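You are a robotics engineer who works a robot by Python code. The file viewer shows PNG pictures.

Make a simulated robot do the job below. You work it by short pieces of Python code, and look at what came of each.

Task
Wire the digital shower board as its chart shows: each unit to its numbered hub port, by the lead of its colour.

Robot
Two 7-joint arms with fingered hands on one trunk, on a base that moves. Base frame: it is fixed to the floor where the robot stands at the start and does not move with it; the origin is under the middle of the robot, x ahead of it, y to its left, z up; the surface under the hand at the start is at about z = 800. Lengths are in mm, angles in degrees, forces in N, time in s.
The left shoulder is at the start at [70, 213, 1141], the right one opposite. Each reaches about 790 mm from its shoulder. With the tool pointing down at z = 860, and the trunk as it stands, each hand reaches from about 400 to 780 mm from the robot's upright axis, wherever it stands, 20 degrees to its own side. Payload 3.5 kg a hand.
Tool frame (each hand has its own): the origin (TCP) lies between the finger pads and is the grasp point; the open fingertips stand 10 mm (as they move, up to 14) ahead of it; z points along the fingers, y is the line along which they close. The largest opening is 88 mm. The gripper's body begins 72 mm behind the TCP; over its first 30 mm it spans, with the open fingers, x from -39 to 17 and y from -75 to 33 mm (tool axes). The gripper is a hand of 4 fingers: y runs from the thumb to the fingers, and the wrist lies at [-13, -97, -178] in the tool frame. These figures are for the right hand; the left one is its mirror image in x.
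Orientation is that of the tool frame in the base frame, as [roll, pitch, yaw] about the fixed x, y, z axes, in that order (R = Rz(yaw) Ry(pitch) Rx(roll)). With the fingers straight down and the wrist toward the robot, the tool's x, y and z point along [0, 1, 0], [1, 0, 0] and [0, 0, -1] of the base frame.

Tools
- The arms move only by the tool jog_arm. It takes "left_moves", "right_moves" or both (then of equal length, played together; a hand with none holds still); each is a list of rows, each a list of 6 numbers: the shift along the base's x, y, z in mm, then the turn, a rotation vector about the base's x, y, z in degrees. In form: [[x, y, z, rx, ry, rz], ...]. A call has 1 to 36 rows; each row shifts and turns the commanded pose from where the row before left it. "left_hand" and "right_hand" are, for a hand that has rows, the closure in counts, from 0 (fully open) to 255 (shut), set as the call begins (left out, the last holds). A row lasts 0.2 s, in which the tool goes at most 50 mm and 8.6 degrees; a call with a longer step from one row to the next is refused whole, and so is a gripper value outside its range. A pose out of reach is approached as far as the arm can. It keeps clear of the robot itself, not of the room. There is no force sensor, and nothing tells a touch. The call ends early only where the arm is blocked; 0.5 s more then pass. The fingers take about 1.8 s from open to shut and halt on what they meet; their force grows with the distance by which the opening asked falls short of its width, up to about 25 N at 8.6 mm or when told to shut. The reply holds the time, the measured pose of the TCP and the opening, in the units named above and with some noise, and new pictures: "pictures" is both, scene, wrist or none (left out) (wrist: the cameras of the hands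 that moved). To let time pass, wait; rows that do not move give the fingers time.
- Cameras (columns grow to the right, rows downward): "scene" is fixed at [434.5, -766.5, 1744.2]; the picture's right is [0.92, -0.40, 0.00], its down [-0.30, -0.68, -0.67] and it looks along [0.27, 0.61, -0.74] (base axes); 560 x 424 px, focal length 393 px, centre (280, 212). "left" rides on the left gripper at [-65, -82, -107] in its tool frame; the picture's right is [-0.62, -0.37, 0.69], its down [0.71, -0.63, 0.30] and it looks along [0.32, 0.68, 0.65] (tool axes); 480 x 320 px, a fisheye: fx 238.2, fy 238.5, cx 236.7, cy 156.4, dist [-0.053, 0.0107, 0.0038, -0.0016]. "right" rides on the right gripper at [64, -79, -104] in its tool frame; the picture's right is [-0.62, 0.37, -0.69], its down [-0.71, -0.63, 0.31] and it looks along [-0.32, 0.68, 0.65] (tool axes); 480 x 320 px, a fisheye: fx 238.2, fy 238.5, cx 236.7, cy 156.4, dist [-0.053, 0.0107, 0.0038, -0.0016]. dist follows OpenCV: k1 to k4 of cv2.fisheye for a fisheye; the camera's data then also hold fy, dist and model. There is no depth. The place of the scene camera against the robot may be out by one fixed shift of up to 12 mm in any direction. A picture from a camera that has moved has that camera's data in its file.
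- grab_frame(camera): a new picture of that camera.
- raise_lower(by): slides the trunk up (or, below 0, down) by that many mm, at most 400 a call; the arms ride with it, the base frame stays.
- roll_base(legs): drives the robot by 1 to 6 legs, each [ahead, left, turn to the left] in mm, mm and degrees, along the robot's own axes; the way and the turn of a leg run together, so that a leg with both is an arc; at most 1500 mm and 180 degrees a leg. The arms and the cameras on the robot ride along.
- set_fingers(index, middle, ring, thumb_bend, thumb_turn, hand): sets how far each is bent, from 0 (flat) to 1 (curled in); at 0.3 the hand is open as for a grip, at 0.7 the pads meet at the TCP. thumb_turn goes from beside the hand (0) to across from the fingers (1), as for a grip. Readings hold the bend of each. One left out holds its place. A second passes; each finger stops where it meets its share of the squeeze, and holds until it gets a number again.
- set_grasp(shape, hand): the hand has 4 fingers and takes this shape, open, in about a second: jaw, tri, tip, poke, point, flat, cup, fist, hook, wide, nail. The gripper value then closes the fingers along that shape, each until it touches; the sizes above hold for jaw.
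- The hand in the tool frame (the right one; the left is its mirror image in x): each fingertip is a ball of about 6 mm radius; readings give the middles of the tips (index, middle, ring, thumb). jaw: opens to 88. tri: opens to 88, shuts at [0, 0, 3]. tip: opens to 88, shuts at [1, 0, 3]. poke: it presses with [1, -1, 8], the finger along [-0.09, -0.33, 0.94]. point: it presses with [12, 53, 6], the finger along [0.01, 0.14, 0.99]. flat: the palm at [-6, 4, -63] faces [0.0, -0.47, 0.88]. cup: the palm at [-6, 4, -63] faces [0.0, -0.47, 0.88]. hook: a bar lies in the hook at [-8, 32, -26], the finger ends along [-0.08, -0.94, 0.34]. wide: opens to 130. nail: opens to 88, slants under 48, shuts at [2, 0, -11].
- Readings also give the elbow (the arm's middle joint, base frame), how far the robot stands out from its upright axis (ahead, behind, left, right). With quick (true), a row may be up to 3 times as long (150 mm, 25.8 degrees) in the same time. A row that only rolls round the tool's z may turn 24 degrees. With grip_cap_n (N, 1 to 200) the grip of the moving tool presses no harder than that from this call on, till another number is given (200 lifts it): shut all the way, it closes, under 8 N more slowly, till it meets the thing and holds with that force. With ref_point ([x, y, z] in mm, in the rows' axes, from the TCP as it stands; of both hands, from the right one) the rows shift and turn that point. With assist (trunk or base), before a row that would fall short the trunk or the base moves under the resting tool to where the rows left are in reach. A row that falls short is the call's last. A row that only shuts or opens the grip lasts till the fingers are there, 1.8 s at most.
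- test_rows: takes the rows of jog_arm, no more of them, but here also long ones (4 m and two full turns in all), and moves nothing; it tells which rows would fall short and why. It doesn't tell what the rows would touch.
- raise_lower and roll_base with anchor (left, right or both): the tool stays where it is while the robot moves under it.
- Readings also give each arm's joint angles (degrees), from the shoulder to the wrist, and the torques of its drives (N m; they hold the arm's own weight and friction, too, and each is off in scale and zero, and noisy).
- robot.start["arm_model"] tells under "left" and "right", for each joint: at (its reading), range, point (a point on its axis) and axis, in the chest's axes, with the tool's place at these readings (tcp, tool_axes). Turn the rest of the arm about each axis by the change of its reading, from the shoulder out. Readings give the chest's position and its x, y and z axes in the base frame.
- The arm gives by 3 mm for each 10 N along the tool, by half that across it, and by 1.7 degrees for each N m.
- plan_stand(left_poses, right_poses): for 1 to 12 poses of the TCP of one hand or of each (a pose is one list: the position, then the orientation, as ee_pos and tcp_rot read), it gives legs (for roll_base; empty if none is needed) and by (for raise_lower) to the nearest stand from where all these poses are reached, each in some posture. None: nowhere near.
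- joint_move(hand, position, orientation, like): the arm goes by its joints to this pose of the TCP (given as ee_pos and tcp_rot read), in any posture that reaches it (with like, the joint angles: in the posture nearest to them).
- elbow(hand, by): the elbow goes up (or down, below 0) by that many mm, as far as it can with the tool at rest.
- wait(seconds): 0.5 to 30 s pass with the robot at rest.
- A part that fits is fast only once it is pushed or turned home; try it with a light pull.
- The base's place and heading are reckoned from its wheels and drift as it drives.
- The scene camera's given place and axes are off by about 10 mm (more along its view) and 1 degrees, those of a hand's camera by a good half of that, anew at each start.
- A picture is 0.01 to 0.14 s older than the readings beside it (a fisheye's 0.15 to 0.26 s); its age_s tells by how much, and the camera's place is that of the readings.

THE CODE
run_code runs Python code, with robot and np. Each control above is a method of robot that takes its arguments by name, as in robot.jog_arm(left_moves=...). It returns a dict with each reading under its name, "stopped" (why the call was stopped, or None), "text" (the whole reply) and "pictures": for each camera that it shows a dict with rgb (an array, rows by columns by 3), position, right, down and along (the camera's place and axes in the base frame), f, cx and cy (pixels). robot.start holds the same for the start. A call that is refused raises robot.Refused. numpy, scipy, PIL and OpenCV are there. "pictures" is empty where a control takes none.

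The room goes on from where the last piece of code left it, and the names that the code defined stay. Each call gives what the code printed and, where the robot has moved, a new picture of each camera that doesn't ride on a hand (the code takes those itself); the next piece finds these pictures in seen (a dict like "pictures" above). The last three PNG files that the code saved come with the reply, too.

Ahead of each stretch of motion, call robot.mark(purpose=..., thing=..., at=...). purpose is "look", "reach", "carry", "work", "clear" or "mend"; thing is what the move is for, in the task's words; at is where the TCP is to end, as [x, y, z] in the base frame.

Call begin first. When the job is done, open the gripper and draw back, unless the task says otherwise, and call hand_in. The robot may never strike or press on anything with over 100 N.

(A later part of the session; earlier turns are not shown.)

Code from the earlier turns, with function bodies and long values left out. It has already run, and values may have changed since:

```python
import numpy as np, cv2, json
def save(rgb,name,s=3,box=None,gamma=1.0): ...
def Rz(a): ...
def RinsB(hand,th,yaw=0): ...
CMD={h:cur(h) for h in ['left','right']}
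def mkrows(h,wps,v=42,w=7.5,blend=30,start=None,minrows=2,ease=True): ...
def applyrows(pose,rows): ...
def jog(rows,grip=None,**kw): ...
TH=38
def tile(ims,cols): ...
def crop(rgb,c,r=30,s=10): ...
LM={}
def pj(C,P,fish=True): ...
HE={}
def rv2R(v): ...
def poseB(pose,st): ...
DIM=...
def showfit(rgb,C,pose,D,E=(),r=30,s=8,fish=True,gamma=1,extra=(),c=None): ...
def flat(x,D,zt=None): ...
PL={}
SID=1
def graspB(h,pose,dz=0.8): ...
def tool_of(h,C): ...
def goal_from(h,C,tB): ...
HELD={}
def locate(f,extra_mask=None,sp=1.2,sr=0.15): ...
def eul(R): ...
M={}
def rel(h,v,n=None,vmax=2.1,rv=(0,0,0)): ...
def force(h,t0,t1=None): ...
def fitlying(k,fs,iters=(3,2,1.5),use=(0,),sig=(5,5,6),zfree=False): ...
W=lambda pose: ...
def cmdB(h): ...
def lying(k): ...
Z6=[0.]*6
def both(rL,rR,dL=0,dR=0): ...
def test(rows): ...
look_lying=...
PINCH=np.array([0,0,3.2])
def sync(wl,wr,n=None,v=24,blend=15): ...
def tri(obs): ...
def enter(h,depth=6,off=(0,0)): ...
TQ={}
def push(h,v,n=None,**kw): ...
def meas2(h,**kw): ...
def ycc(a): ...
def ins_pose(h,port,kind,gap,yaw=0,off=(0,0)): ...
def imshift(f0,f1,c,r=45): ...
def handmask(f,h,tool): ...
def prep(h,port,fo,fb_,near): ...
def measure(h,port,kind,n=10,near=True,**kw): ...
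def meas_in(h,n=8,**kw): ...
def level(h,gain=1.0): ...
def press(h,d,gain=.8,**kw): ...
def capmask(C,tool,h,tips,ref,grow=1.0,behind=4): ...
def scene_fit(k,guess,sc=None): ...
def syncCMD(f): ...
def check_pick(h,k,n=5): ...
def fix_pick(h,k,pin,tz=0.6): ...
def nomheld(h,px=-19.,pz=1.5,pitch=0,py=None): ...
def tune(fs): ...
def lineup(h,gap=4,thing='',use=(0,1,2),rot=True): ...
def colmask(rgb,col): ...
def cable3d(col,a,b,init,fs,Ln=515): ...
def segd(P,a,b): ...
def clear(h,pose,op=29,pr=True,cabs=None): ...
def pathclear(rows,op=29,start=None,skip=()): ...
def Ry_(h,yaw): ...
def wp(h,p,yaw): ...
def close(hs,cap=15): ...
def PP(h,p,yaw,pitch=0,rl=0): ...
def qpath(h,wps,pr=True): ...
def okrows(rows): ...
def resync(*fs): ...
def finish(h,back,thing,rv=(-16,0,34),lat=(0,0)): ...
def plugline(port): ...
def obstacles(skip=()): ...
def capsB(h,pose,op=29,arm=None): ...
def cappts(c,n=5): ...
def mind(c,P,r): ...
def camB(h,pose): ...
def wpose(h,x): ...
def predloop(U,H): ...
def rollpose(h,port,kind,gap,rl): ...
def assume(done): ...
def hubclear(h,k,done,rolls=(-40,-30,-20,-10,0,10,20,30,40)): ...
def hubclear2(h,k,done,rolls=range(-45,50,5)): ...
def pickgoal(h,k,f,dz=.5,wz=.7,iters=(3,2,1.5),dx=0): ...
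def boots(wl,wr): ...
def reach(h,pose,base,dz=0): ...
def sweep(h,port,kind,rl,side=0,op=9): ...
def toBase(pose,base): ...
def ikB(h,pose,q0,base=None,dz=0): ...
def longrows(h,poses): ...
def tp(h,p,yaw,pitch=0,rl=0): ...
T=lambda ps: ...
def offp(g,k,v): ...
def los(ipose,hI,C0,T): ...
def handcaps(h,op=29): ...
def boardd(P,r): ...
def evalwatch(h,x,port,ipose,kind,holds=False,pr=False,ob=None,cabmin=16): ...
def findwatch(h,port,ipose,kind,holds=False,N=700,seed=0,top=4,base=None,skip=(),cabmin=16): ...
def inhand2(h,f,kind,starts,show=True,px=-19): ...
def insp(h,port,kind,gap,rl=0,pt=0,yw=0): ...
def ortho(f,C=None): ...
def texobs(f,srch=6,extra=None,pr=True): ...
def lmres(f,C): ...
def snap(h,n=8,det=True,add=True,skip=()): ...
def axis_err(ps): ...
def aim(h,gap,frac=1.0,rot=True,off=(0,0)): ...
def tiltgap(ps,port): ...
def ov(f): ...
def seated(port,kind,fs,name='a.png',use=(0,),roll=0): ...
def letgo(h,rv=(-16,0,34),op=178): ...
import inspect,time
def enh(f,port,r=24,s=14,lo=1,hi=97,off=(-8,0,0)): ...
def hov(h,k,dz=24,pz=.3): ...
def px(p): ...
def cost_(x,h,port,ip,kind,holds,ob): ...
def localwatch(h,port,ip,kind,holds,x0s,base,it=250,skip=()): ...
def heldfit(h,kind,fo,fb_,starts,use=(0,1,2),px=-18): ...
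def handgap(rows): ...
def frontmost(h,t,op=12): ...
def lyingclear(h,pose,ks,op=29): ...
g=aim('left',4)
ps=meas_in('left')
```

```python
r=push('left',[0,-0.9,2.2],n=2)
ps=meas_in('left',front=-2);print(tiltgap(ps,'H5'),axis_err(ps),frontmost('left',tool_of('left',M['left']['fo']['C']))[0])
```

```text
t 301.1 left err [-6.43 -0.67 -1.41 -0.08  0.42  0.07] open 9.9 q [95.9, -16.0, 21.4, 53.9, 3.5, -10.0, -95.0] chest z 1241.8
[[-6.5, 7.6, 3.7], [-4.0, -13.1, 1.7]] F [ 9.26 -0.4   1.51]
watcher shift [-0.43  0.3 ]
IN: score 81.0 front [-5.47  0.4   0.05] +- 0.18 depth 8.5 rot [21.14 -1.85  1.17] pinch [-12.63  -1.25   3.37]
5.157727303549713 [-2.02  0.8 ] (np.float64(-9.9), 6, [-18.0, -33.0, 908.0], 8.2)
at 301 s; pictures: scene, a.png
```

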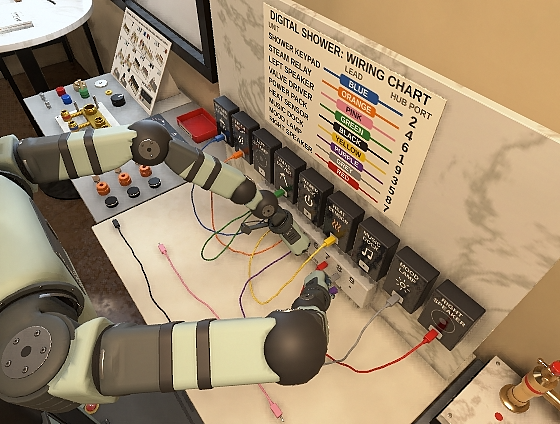

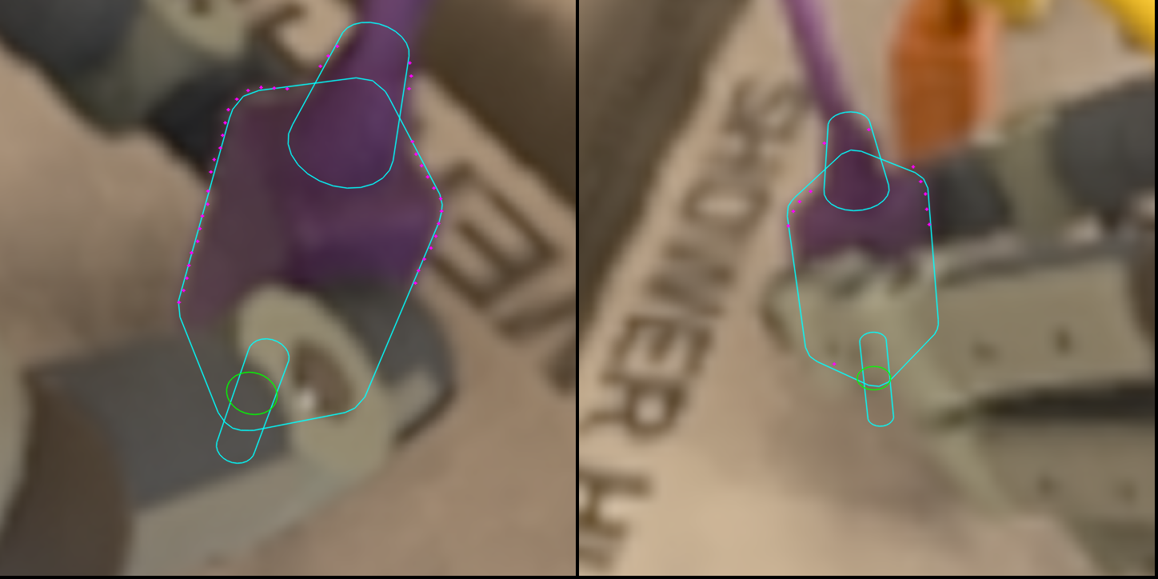

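```python
r=jog({'left':[Z6]},{'left':255},grip_cap_n=16);print(r['left_fingertips'],force('left',TQ['left']),r['right_fingertips'][::3])
ps=meas_in('left',front=-3);print(tiltgap(ps,'H5'),axis_err(ps),frontmost('left',tool_of('left',M['left']['fo']['C']))[0])
m=M['left'];c=pj(m['fb']['C'],LM['H5']+[-20,0,15]);save(crop(m['fb']['rgb'],c,50,10).astype(np.uint8),'b.png',1)
print([k for k in r.keys()])
```

```text
t 301.8 left err [-6.53 -1.07 -2.01  0.01  0.62 -0.08] open 8.8 q [95.8, -16.0, 21.4, 53.8, 3.4, -10.2, -95.1] chest z 1241.8
[[-1.2, 7.8, 2.7], [7.2, -2.1, -49.3], [20.9, -3.8, -55.0], [-4.0, -13.1, 1.7]] [10.25  0.07  2.16] [[1.5, 11.9, 4.6], [-3.3, -11.0, 2.7]]
watcher shift [-0.55  0.11]
IN: score 84.0 front [-4.35 -0.32  0.06] +- 0.16 depth 9.6 rot [11.91 -0.87  3.73] pinch [-14.47  -1.37   2.54]
3.7772124857904146 [-1.25  3.61] (np.float64(-10.4), 6, [-19.0, -34.0, 907.0], 8.2)
['stopped', 'text', 't', 'left_ee_pos', 'left_tcp_rot', 'left_opening', 'left_shape', 'left_bend', 'left_fingertips', 'left_joint angles', 'left_joint torques', 'left_elbow', 'right_ee_pos', 'right_tcp_rot', 'right_opening', 'right_shape', 'right_bend', 'right_fingertips', 'right_joint angles', 'right_joint torques', 'right_elbow', "left joints allow a turn about the tool's z of", 'trunk travel left (down, up)', 'robot x, y, heading', 'stands out', 'chest position', 'chest axes', 'pictures']
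at 302 s; pictures: scene, a.png, b.png
```

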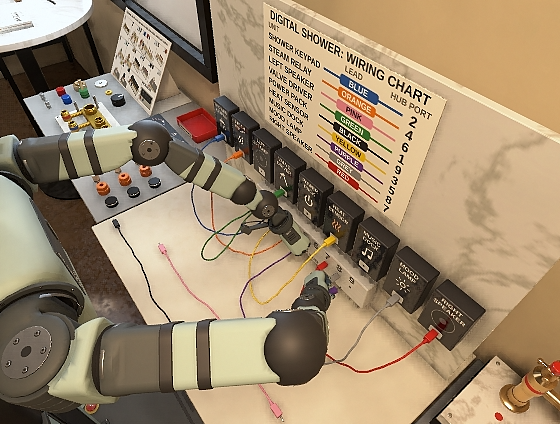

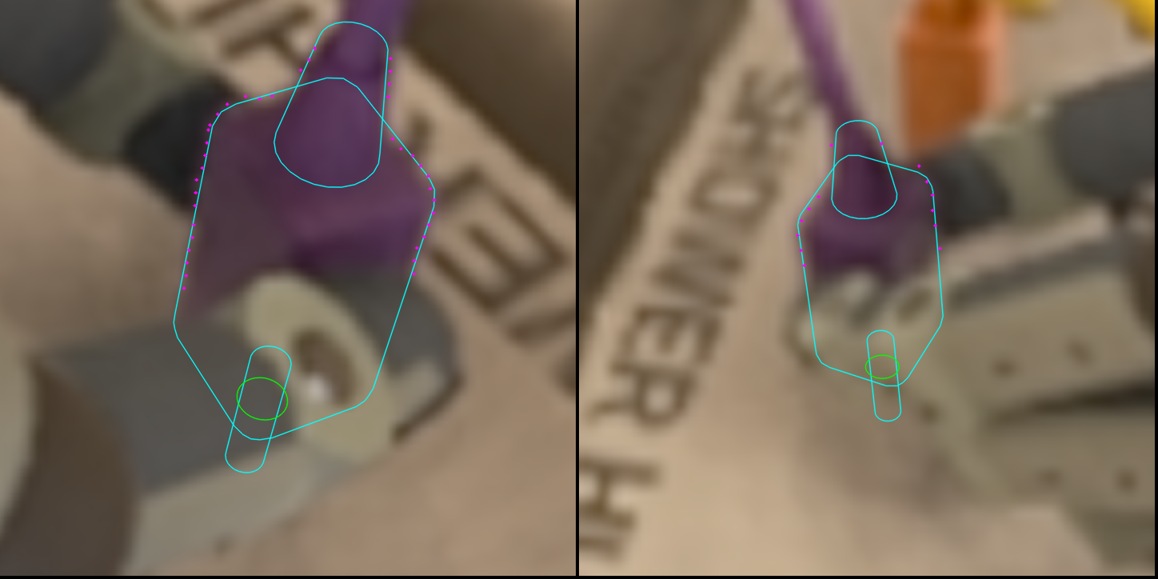

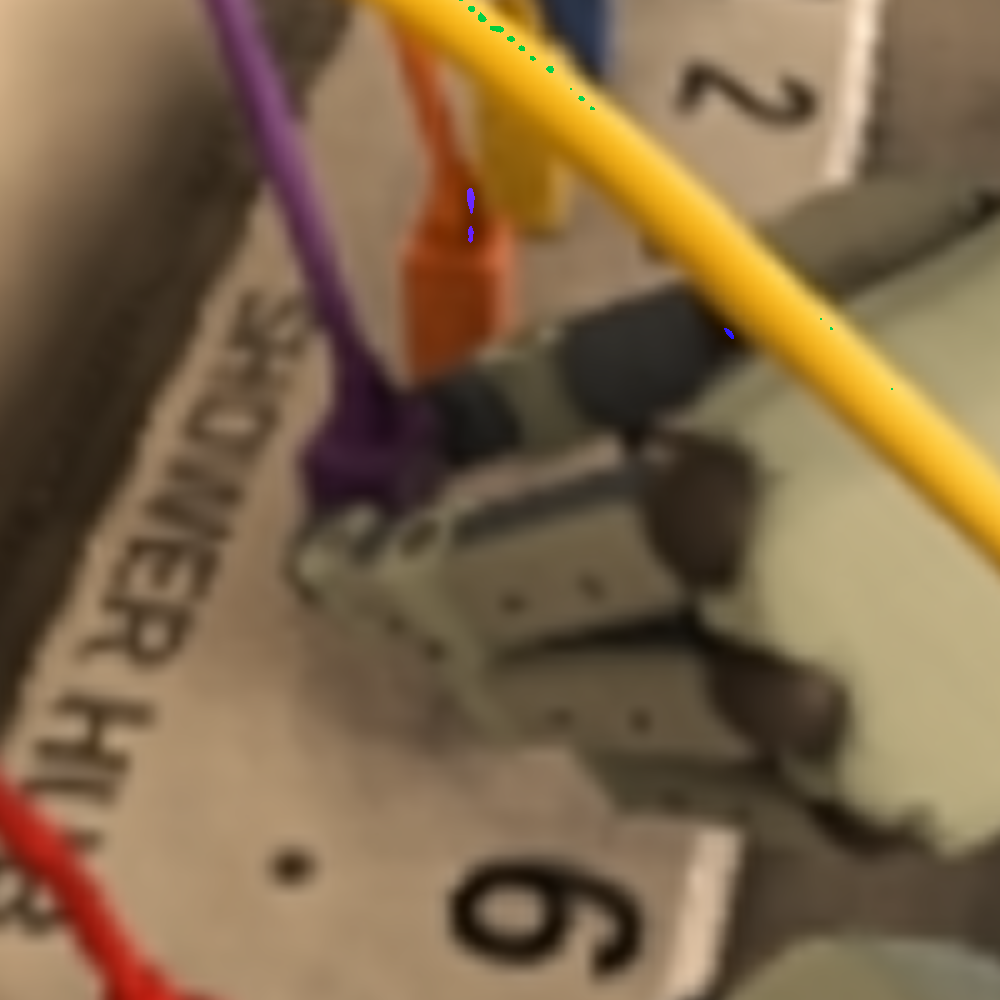

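```python
r=push('left',[6.5,2.4,0.],n=4)
ps=meas_in('left',front=-.5);print(tiltgap(ps,'H5'),axis_err(ps),frontmost('left',tool_of('left',M['left']['fo']['C']))[0])
```

```text
t 303.0 left err [-8.07 -4.19 -2.31 -0.17  0.82 -0.29] open 7.8 q [94.8, -15.9, 21.0, 51.4, 3.0, -12.0, -95.4] chest z 1242.2
[[-1.2, 7.8, 2.7], [-4.0, -13.1, 1.7]] F [14.32  2.07  1.64]
watcher shift [-0.25  0.02]
IN: score 80.0 front [-0.15  0.17  0.01] +- 0.15 depth 13.8 rot [12.96  0.59  2.77] pinch [-14.26  -1.36   2.4 ]
-0.21821214599408562 [0.27 2.81] (np.float64(-5.9), 6, [-14.0, -33.0, 907.0], 8.2)
at 303 s; pictures: scene, a.png
```

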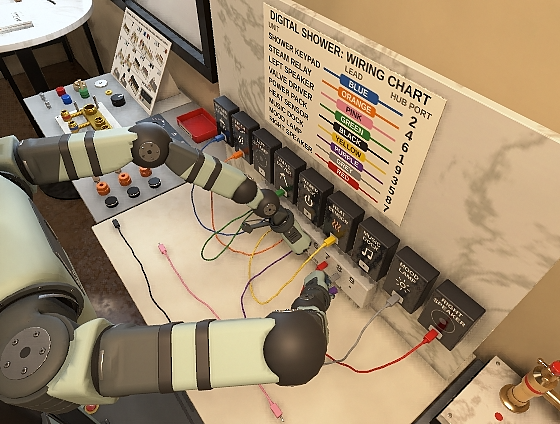

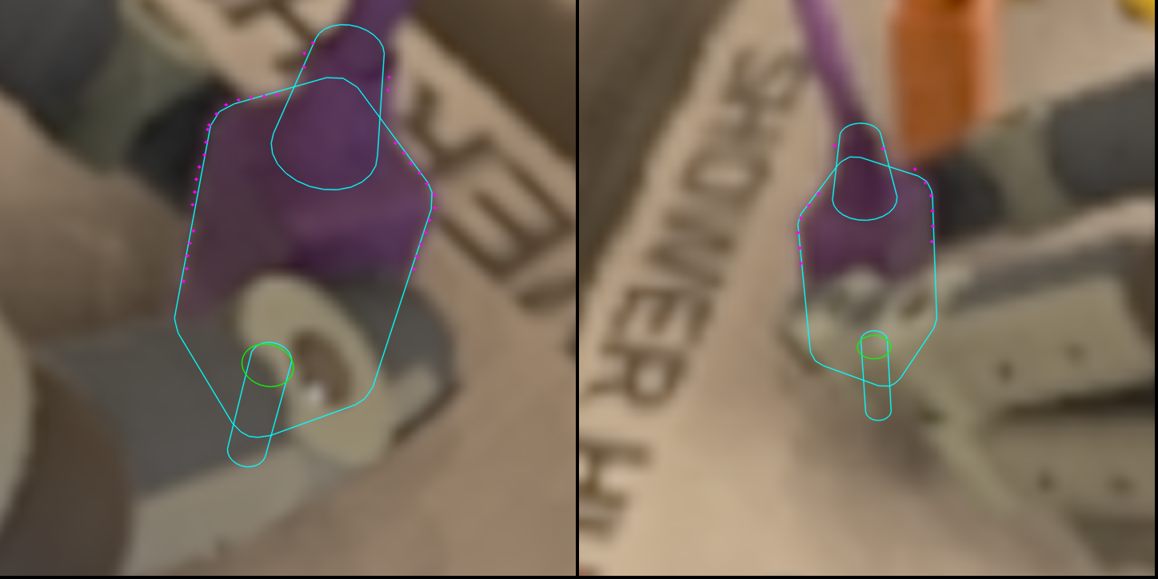

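```python
r=push('left',[2.0,1.6,0.],n=2)
ps=meas_in('left',front=0);print(tiltgap(ps,'H5'),axis_err(ps),frontmost('left',tool_of('left',M['left']['fo']['C']))[0])
```

```text
t 303.7 left err [-9.29 -4.87 -2.51 -0.17  0.82 -0.29] open 8.2 q [94.7, -15.8, 21.0, 51.3, 2.8, -12.2, -95.4] chest z 1242.2
[[-1.2, 7.8, 2.7], [-3.6, -12.9, 2.7]] F [16.08  2.9   1.39]
watcher shift [-1.16  0.25]
IN: score 83.0 front [-0.04  0.1   0.11] +- 0.15 depth 14.0 rot [12.78  1.09  0.79] pinch [-14.3   -1.22   2.3 ]
-0.17946377060744018 [0.99 0.9 ] (np.float64(-5.9), 6, [-14.0, -32.0, 908.0], 8.2)
at 304 s; pictures: scene, a.png
```

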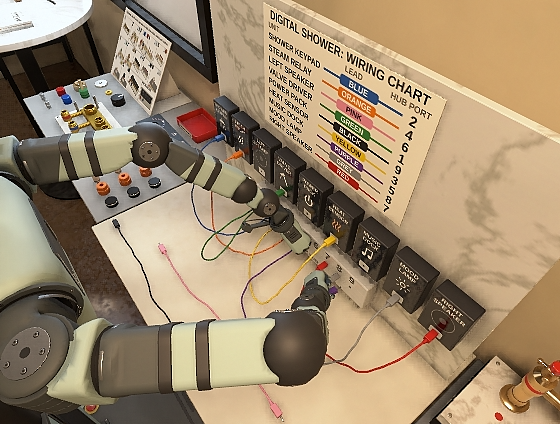

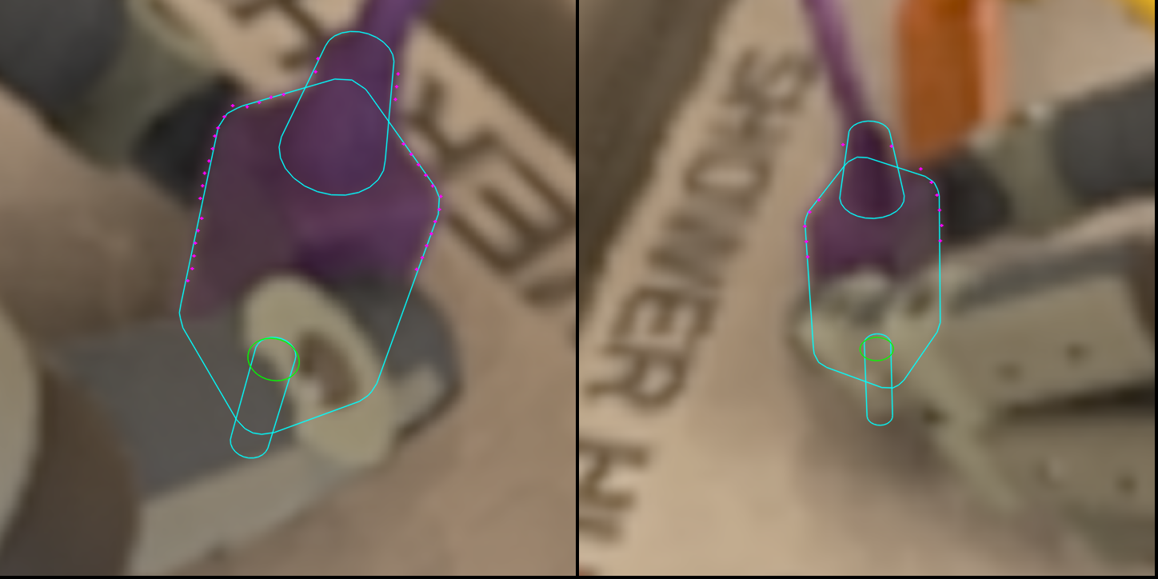

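```python
ok=finish('left',10.8,'purple lead in hub port 5',lat=(-4.3,-1.5),rv=(-18,-8,32))
print(ok)
```

```text
t 304.9 left err [-1.54  1.11 -1.01 -0.16  0.51  0.11] open 8.3 q [95.8, -15.9, 21.1, 53.8, 3.2, -10.0, -94.8] chest z 1240.9
[[-1.5, 8.3, 2.8], [-0.9, -12.9, 2.3]] F [2.83 0.39 2.07]
watcher shift [-0.7  0.1]
IN: score 78.0 front [-0.57  0.08  0.26] +- 0.19 depth 13.4 rot [17.85  0.43 -0.4 ] pinch [-14.99  -0.86   2.  ]
gap 0.48
t 307.6 left err [-0.13  0.03 -0.41  0.1   0.22  0.17] open 24.4 q [103.3, -15.0, 25.8, 63.9, 6.5, -6.8, -94.3] chest z 1242.0
watcher shift [-0.54  0.06]
H5 front [0.15 0.15 0.1 ] rot [14.02 -0.12 -0.02] gap -0.16
True
at 308 s; pictures: scene, b.png, a.png
```

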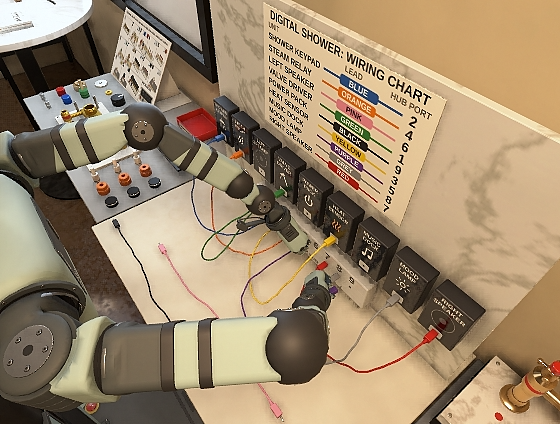

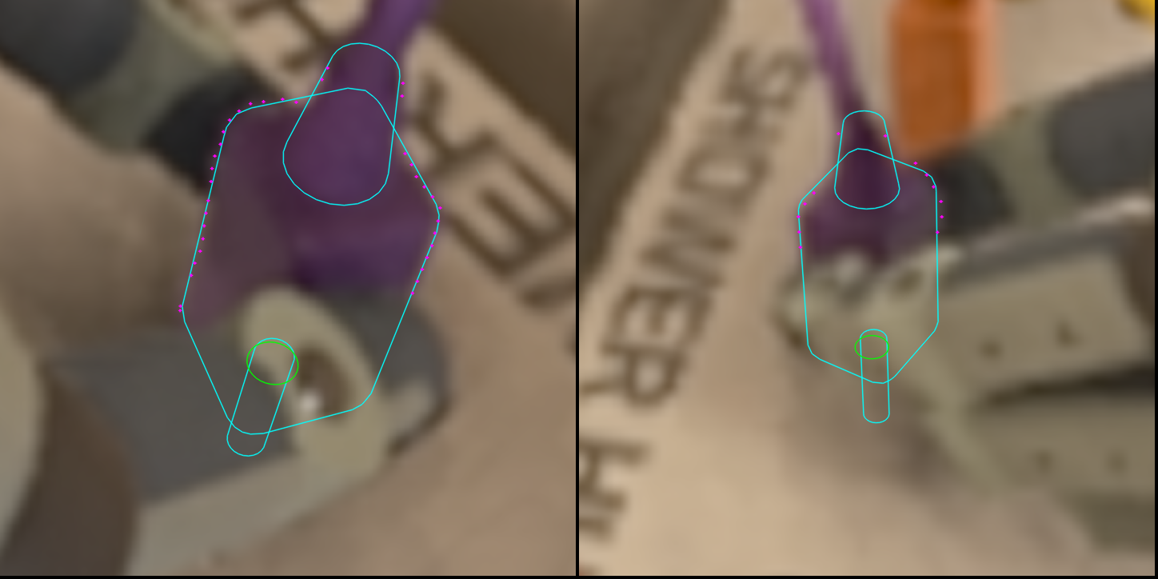

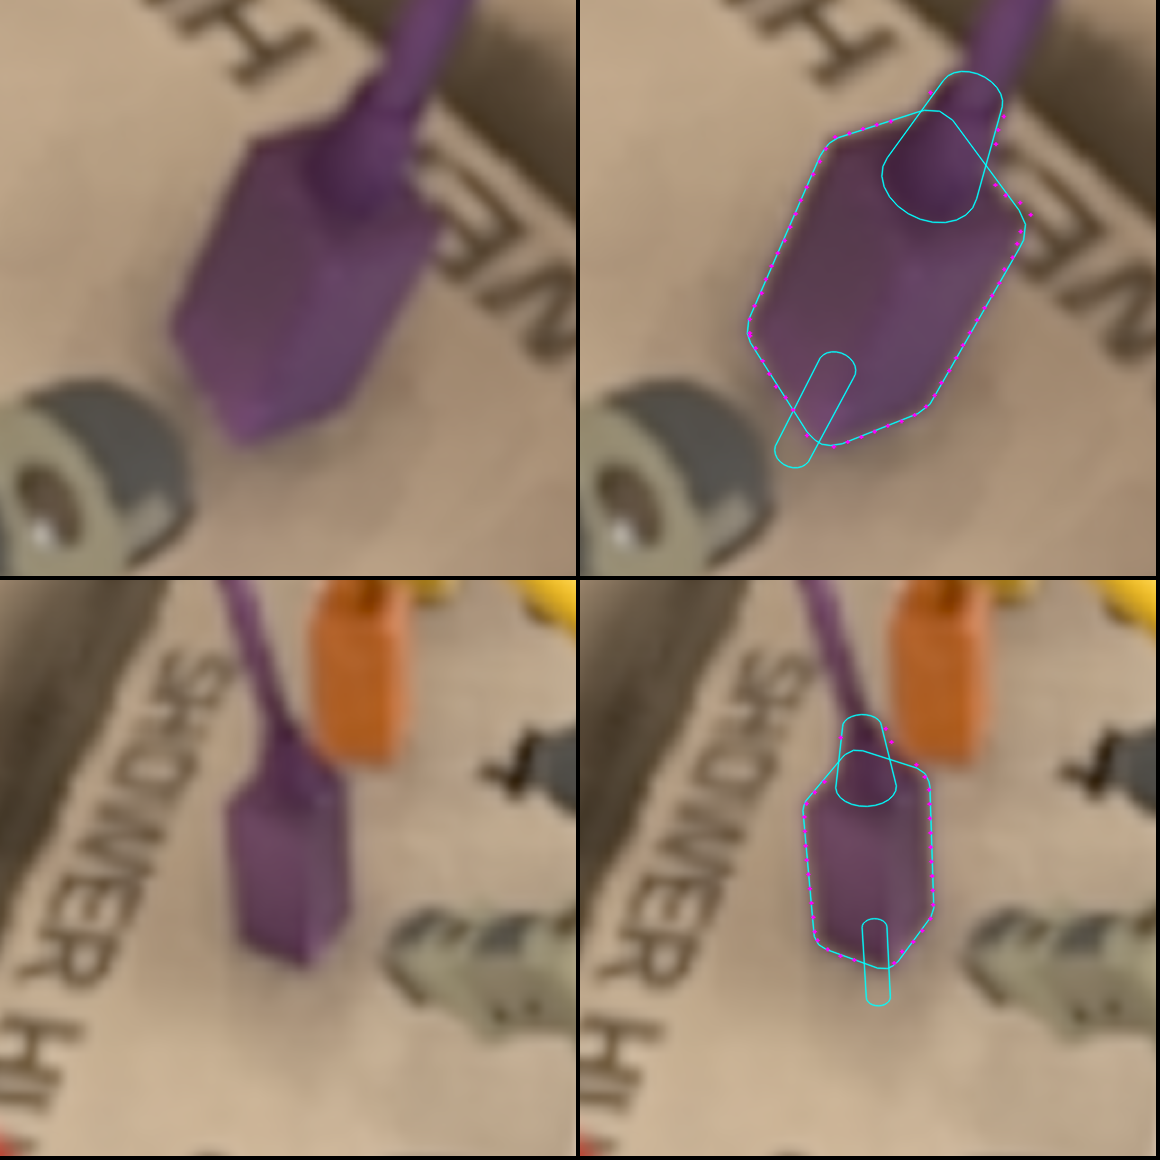

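```python
fo,fb_=M['last'];syncCMD(fo);syncCMD(fb_)
hr=inhand2('right',fb_,'jack',[[-10,-3,5],[-10,-5,8],[0,0,0]],show=True,px=-18.4);print(fb_['tips'][::3])
HELD['right']=nomheld('right',-18.4,1.5,pitch=0)
sd=np.array([-243,-385,-92.])
gs=graspB('right',flat(sd,DIM['jack']),3.2)
gL=graspB('left',lying('pinkL'))
gl=hov('left','pinkL')
wl=[PP('left',(-100,-8,950),3,0,17),PP('left',(-175,120,985),35,0,14),PP('left',(-260,255,905),75,0,8),gl]
wr=[W(wpose('right',[-140,-190,905,-25,0,0])),W(wpose('right',[-225,-260,895,-55,0,0])),W((gs[0]+[0,14,40],Rz(4)@gs[1])),W((gs[0]+[0,0,8],gs[1]))]
rows=sync(wl,wr,v=38,blend=22);test(rows);pathclear(rows,29);lyingclear('right',gs,['pinkR'])
```

```text
[-10, -3, 5] 56.0 pinch [-17.7    0.48   0.92] rot [-9.21 -5.84  6.37]
[-10, -5, 8] 57.0 pinch [-17.61   0.54   0.89] rot [-9.18 -5.77  6.41]
[0, 0, 0] 55.0 pinch [-17.9    0.34   1.01] rot [-8.84 -5.77  6.43]
[[  1.5  11.9   4.6]
 [ -3.3 -11.    2.7]]
17 rows: ['left hand would fall short: row 17 (row 17: joint 2, 5 at its end (1 is at the shoulder); short by 15.0 mm and 2.0 degrees; another posture of the arm reaches the last pose; with assist the robot looks for a place from which the rows are in reach)']
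  left cables {} max n -38 min z 822
  right cables {'yellow': (0, (18, 2, [-118.0, -102.0, 945.0])), 'grey': (0, (17, 0, [-62.0, -135.0, 867.0]))} max n -60 min z 809
right pinkR [(24, 12), (51, 9)]
at 308 s; pictures: scene, a.png
```

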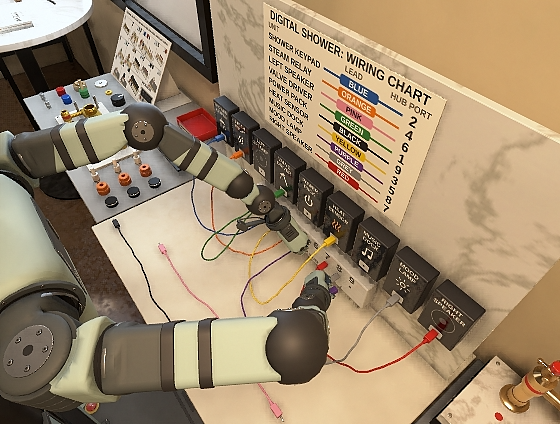

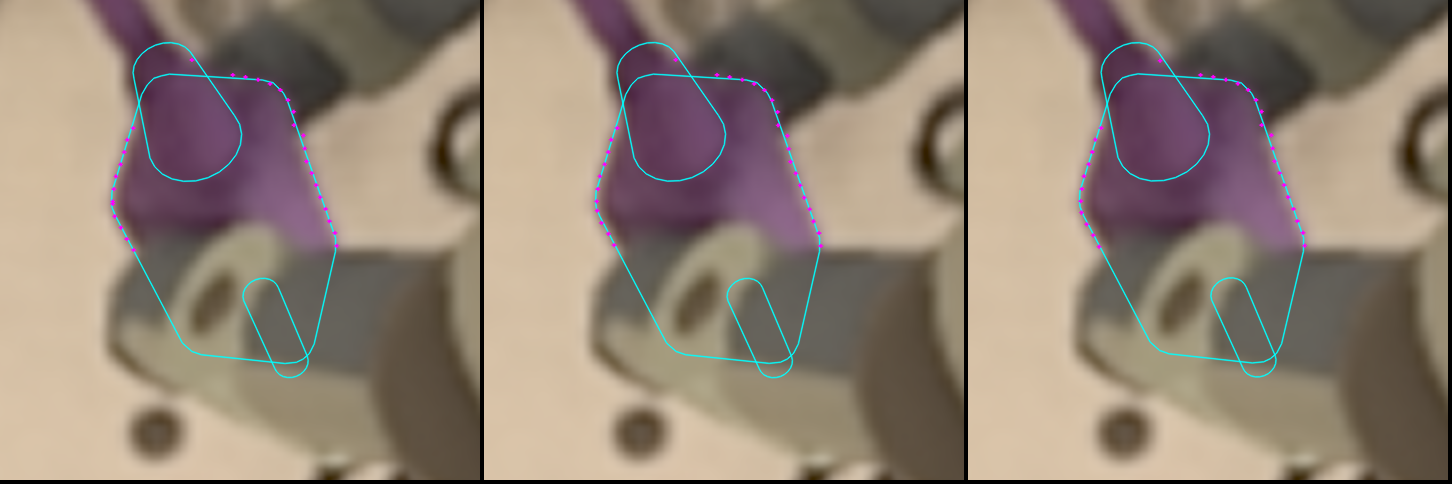

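```python
def tweak(g,k,yw=0,pt=0,rl=0):
    """turn a grasp (board frame) about its pinch, in the lying plug's axes"""
    Rp=lying(k)[1];A=Rp@Rz(yw)@rv2R([0,pt,0])@rv2R([rl,0,0])@Rp.T;c=g[0]+g[1]@PINCH
    return c+A@(g[0]-c),A@g[1]
def short(rows):
    t=robot.test_rows(**{h+'_moves':v for h,v in rows.items()})['text']
    return [l[:170] for l in t.split('\n') if 'short' in l]
for yw,pt,rl in [(-5,0,0),(-10,0,0),(0,-8,0),(0,6,0),(0,0,5),(-5,0,4),(-5,-8,0),(-5,4,3)]:
    g=tweak(gL,'pinkL',yw,pt,rl)
    wl=[PP('left',(-100,-8,950),3,0,17),PP('left',(-175,120,985),35,0,14),PP('left',(-260,255,905),72,0,8),W((g[0]+[0,0,24],g[1])),W((g[0]+[-2,-2,-2],g[1]))]
    print(yw,pt,rl,short({'left':mkrows('left',wl,v=38,blend=10)}),np.round(reach('left',g,(-647,48))[0]))
print(robot.start['arm_model']['left']['range'])
```

```text
-5 0 0 ['left hand would fall short: row 15, 16 (row 15: joint 2, 5 at its end (1 is at the shoulder); short by 12.0 mm and 2.0 degrees; another posture of the arm reaches the las'] [ 39.  43.  85. 122.  32. 105. -82.]
-10 0 0 ['left hand would fall short: row 15, 16 (row 15: joint 2, 5 at its end (1 is at the shoulder); short by 18.0 mm and 2.0 degrees; another posture of the arm reaches the las'] [ 52.  43.  68. 123.  24. 102. -82.]
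Traceback (most recent call last):
  File "code257", line 11, in <module>
    print(yw,pt,rl,short({'left':mkrows('left',wl,v=38,blend=10)}),np.round(reach('left',g,(-647,48))[0]))
                                                                            ~~~~~~~~~~~~~~~~~~~~~~~~~^^^
TypeError: 'NoneType' object is not subscriptable
at 308 s; pictures: scene
```

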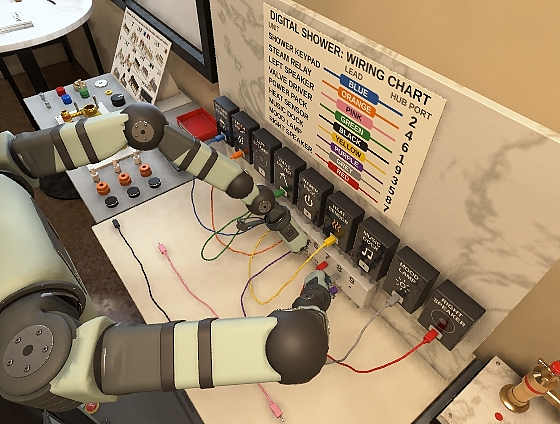

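```python
print(robot.start['arm_model']['left']['range']);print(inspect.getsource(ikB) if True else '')
for yw,pt,rl in [(0,0,0),(5,0,0),(10,0,0),(0,-8,0),(0,6,0),(0,0,5),(5,0,4),(5,5,0),(0,4,4),(0,0,10),(6,5,5)]:
    g=tweak(gL,'pinkL',yw,pt,rl)
    wl=[PP('left',(-100,-8,950),3,0,17),PP('left',(-175,120,985),35,0,14),PP('left',(-260,255,905),75+yw,0,8),W((g[0]+[0,0,24],g[1])),W((g[0]+[-2,-2,-2],g[1]))]
    s=short({'left':mkrows('left',wl,v=38,blend=10)});print(yw,pt,rl,[x[27:140] for x in s])
```

```text
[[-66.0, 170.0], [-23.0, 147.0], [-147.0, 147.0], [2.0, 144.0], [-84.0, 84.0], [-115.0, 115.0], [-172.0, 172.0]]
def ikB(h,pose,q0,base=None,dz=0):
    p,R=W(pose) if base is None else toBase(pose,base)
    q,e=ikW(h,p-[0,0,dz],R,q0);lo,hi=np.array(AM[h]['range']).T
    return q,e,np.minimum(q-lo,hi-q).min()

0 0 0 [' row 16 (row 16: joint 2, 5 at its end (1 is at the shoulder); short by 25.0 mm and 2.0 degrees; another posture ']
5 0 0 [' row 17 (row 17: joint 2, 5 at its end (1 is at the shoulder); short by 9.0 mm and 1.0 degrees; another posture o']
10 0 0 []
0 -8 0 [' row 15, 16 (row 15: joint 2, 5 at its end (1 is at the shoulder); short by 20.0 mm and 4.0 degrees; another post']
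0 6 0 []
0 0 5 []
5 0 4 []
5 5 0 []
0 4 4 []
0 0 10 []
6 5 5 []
at 308 s; pictures: scene
```

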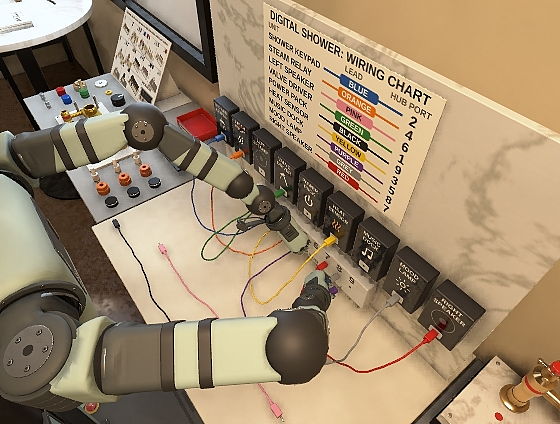

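```python
TW=(5,2,4)
g=tweak(gL,'pinkL',*TW);gl=W((g[0]+[0,0,24],g[1]))
wl=[PP('left',(-100,-8,950),3,0,17),PP('left',(-175,120,985),35,0,14),PP('left',(-260,255,905),78,0,8),gl]
wr=[W(wpose('right',[-140,-190,905,-25,0,0])),W(wpose('right',[-225,-260,895,-55,0,0])),W((gs[0]+[0,14,40],Rz(4)@gs[1])),W((gs[0]+[0,0,7],gs[1]))]
rows=sync(wl,wr,v=38,blend=22);ok=test(rows);pathclear(rows,29)
if ok:
    robot.mark(purpose='carry',thing="purple lead's free plug, laid down until hub port 9 is done",at=[float(v) for v in W(gs)[0]])
    r=jog(rows,{'left':178},grip_cap_n=9);print(r['right_fingertips'][::3])
    fr=snap('right',6);locate(fr);t=tool_of('right',fr['C']);print('tool',t[0],'want',gs[0],fr['d'],list(fr['obs']),cmdB('right')[0])
    fl=look_lying('left','pinkL')
    save(tile([fl['rgb'].astype(np.uint8),fr['rgb'].astype(np.uint8)],2),'b.png',1.4);save(fl['im'],'a.png',.7)
```

```text
18 rows: ['every row is in reach']
  left cables {} max n -38 min z 821
  right cables {'yellow': (0, (18, 2, [-118.0, -102.0, 945.0])), 'grey': (0, (17, 0, [-62.0, -135.0, 867.0]))} max n -59 min z 808
t 311.6 left err [-0.88 -1.29  0.77 -0.07 -0.13 -0.08] open 24.4 q [92.0, -22.9, 21.4, 122.3, 76.9, 27.8, 50.5] chest z 1239.2
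t 311.6 right err [-2.57 -1.34  0.43  0.38  0.15 -0.04] open 5.1 q [75.8, 65.8, 52.2, 112.7, 17.1, 71.8, -83.3] chest z 1239.2
[[0.6, 10.9, 4.6], [-4.3, -11.3, 3.2]]
tool [-245.09 -361.08  818.84] want [-242.29 -364.54  810.87] [-0.02  4.23  0.54 -0.13 -0.03  0.05] [] [-242.29 -364.54  817.87]
pinkL [-316.97  273.37   86.04] moved [-2.47 -7.83 -1.42] z 805.15 cam d [ 0.79 -3.77  2.81 -0.03 -0.08 -0.1 ] ['D1', 'U3'] [('U3p', 56)]
at 312 s; pictures: scene, b.png, a.png
```

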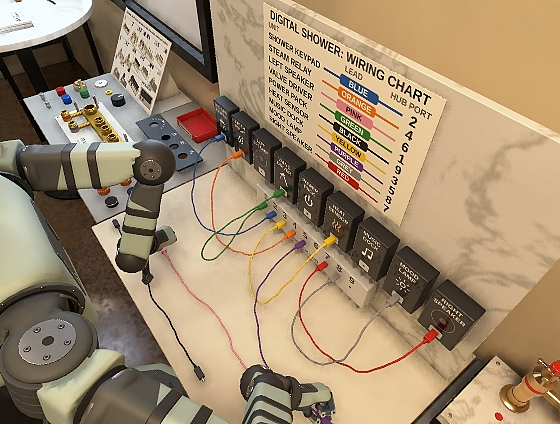

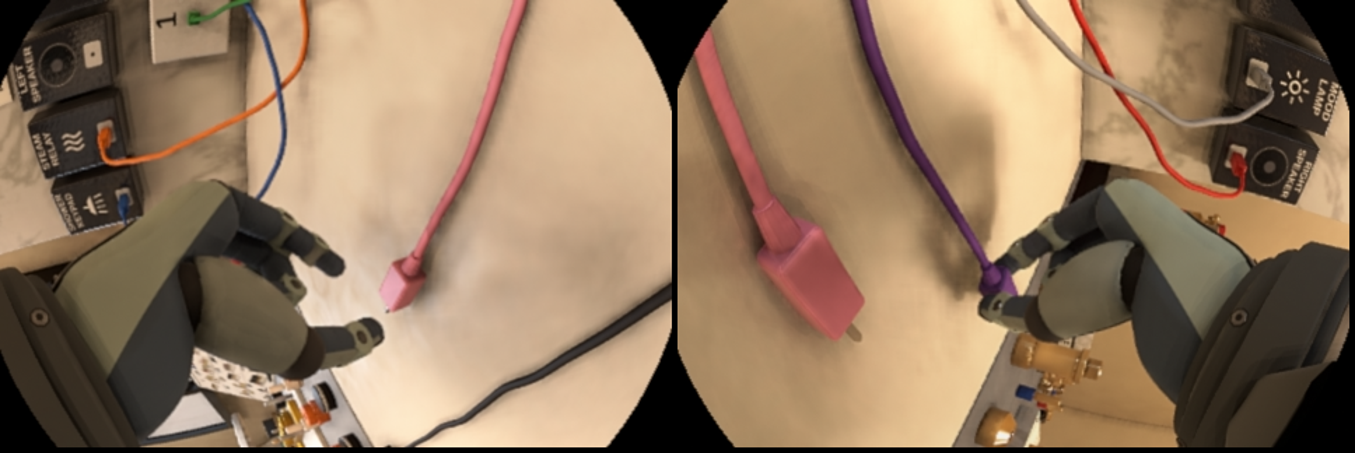

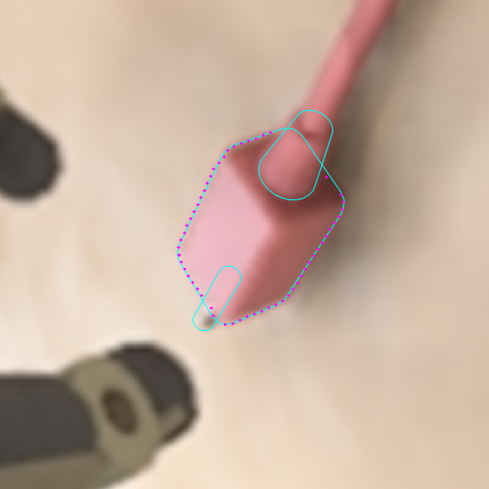

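```python
r=jog({'right':rel('right',[0,0,-8],n=3)});print(r['right_fingertips'][::3])
fr=snap('right',4,add=False);save(crop(fr['rgb'],pj(HE['right'],PINCH),70,5).astype(np.uint8),'a.png',1)
p0=cmdB('right')
gr=hov('right','pinkR');gR=graspB('right',lying('pinkR'))
rr=mkrows('right',[W((p0[0]+[0,6,30],p0[1])),W((gR[0]+[22,-14,42],gR[1])),gr],v=24,blend=12)
print(short({'right':rr+mkrows('right',[W(gR)],start=gr)}))
```

```text
t 312.7 right err [-1.47 -1.74  1.33  0.42 -0.09  0.04] open 5.0 q [76.2, 64.5, 49.7, 111.1, 14.4, 71.2, -83.5] chest z 1238.9
[[0.6, 10.9, 4.6], [-4.3, -11.3, 3.2]]
[]
at 313 s; pictures: scene, a.png
```

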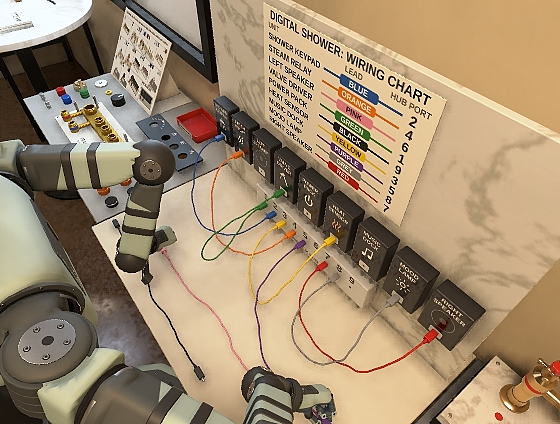

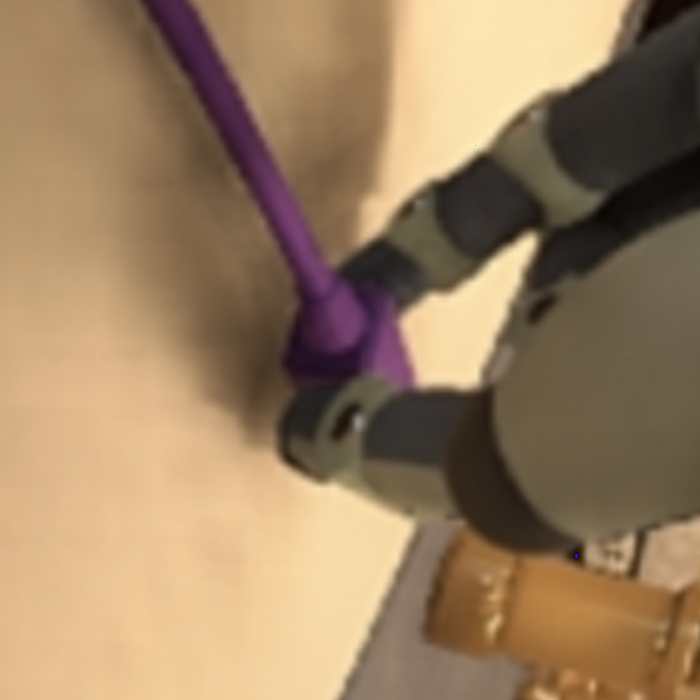

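```python
robot.mark(purpose='reach',thing='both plugs of the pink lead',at=[float(v) for v in gr[0]])
r0=rel('right',[0,0,-1.2],n=1)
st=applyrows(CMD['right'],r0)
rr=r0+[Z6,Z6]+mkrows('right',[W((p0[0]+[0,6,30],p0[1])),W((gR[0]+[22,-14,42],gR[1])),gr],v=24,blend=12,start=st)
r=jog({'right':rr},{'right':178})
fr=look_lying('right','pinkR')
save(tile([fl['im'],fr['im']],2),'a.png',1);save(fr['rgb'].astype(np.uint8),'b.png',2)
```

```text
t 315.4 right err [-2.22 -4.29  0.43  0.13 -0.13  0.24] open 26.3 q [47.4, 64.1, 81.3, 128.5, 35.1, 94.0, -75.1] chest z 1238.8
pinkR [-313.69 -296.61  -90.91] moved [-0.82  0.53 -1.52] z 805.15 cam d [ 0.93  1.6  -0.77 -0.05  0.1   0.08] ['U7', 'H9', 'D9'] []
at 315 s; pictures: scene, a.png, b.png
```

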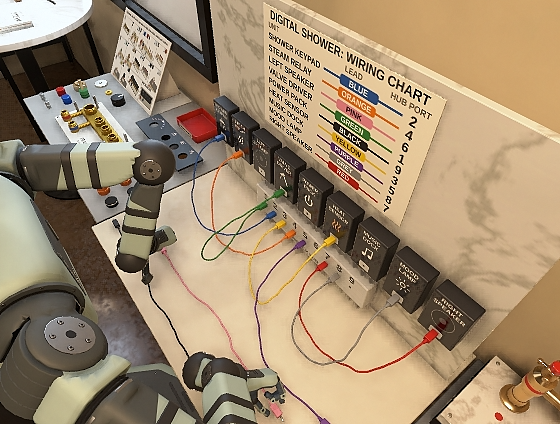

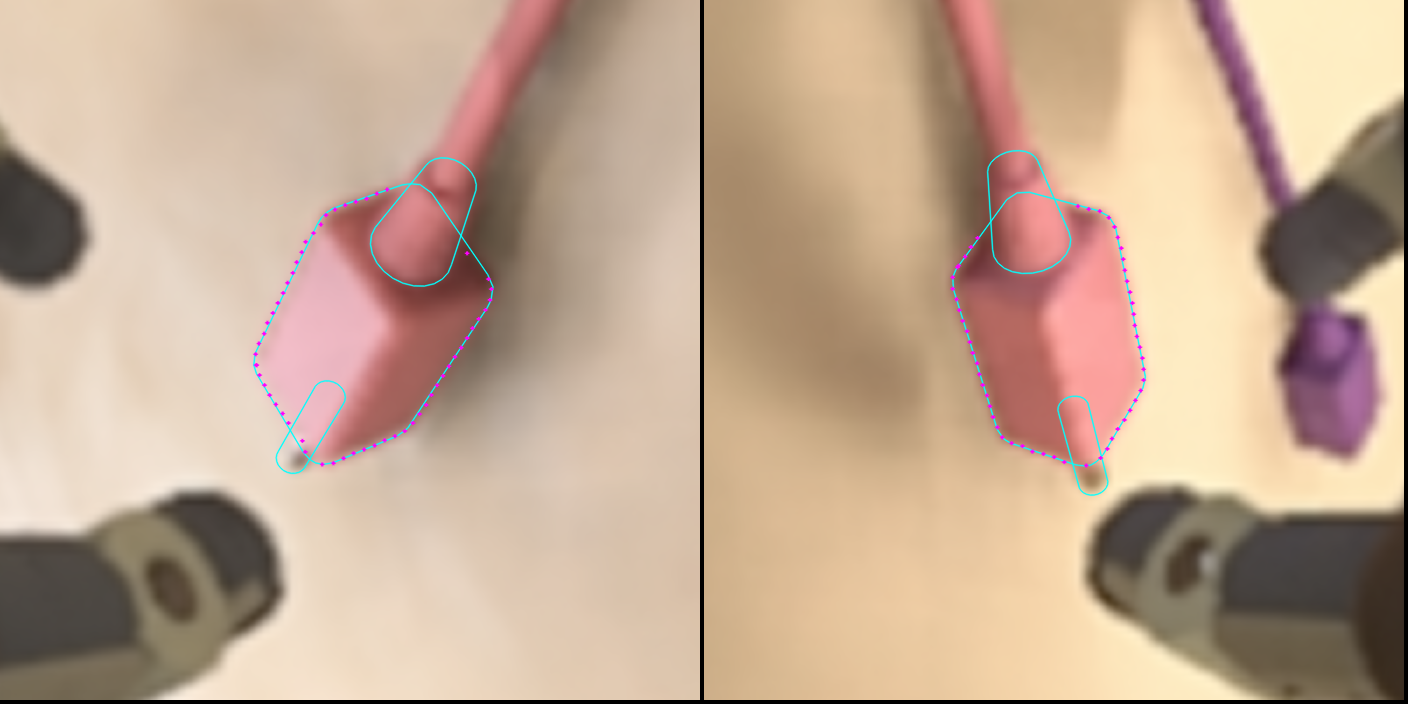

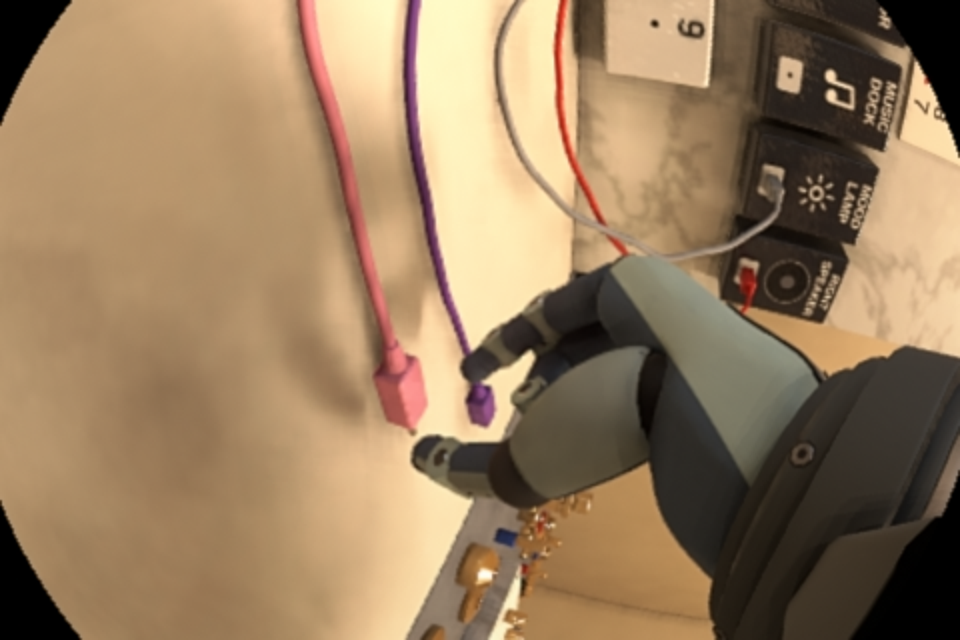

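```python
PL['purpleR']=np.array([-245,-383,-88.]);old=fr['mask'].copy()
try:
    ps,Es=fitlying('purpleR',[fr],iters=(8,6,4,3,2));print('purpleR',PL['purpleR']);imP=showfit(fr['rgb'],fr['C'],ps,DIM['jack'],Es[0],r=30,s=8)
except Exception as e: print(e)
def pickgoal2(h,k,f,dz,dx,tw):
    p0,_=fitlying(k,[f],iters=(3,2,1.5));p1,_=fitlying(k,[f],iters=(3,2,1.5),zfree=True)
    p=p0[0]*.3+p1[0]*.7;print(k,'at',p,'yaw',eul(p1[1])[2].round(1))
    return goal_from(h,f['C'],tweak(graspB(h,(p+p1[1]@[dx,0,0],p1[1]),dz),k,*tw))
fl=look_lying('left','pinkL')
gl=pickgoal2('left','pinkL',fl,.5,0,(6,2,4));gr=pickgoal('right','pinkR',fr,dz=.2,dx=0)
rL=mkrows('left',[gl],v=7,w=4);rR=mkrows('right',[gr],v=7,w=4)
rows=both(rL,rR)
if test(rows):
    r=jog(rows)
    fl2,pl=check_pick('left','pinkL');fr2,pr_=check_pick('right','pinkR')
    save(tile([fl2['im'],fr2['im']],2),'a.png',1)
save(imP,'b.png',.6)
```

```text
purpleR [-244.13 -385.01  -81.92]
pinkL [-313.83  279.37   86.22] moved [3.14 6.   0.18] z 805.15 cam d [-0.6   0.39 -0.14 -0.3  -0.02  0.03] ['D1', 'U3'] [('H1', 6), ('U3p', 55)]
pinkL at [-314.31  278.28  805.85] yaw 85.6
pinkR at [-313.82 -296.4   805.27] yaw -90.8
5 rows: ['every row is in reach']
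t 316.8 left err [-1.81 -1.01  2.19  0.01 -0.    0.  ] open 24.9 q [87.9, -23.5, 19.2, 116.7, 75.8, 28.2, 47.4] chest z 1239.2
t 316.8 right err [-1.48 -2.95  0.87  0.22 -0.33  0.19] open 26.3 q [47.2, 59.8, 79.1, 123.2, 34.8, 94.1, -71.9] chest z 1239.2
left pinkL pinch in plug frame [-16.33  -0.4    1.61] plug moved [-1.47 -1.76  0.56] 1.3 tips [  1.6  19.8   3.5   0.6 -20.1   3.1]
right pinkR pinch in plug frame [-20.77  -0.38   1.02] plug moved [ 0.33 -0.   -2.04] -0.5 tips [  0.4  18.2   2.6  -1.6 -20.6   3.6]
at 317 s; pictures: scene, a.png, b.png
```

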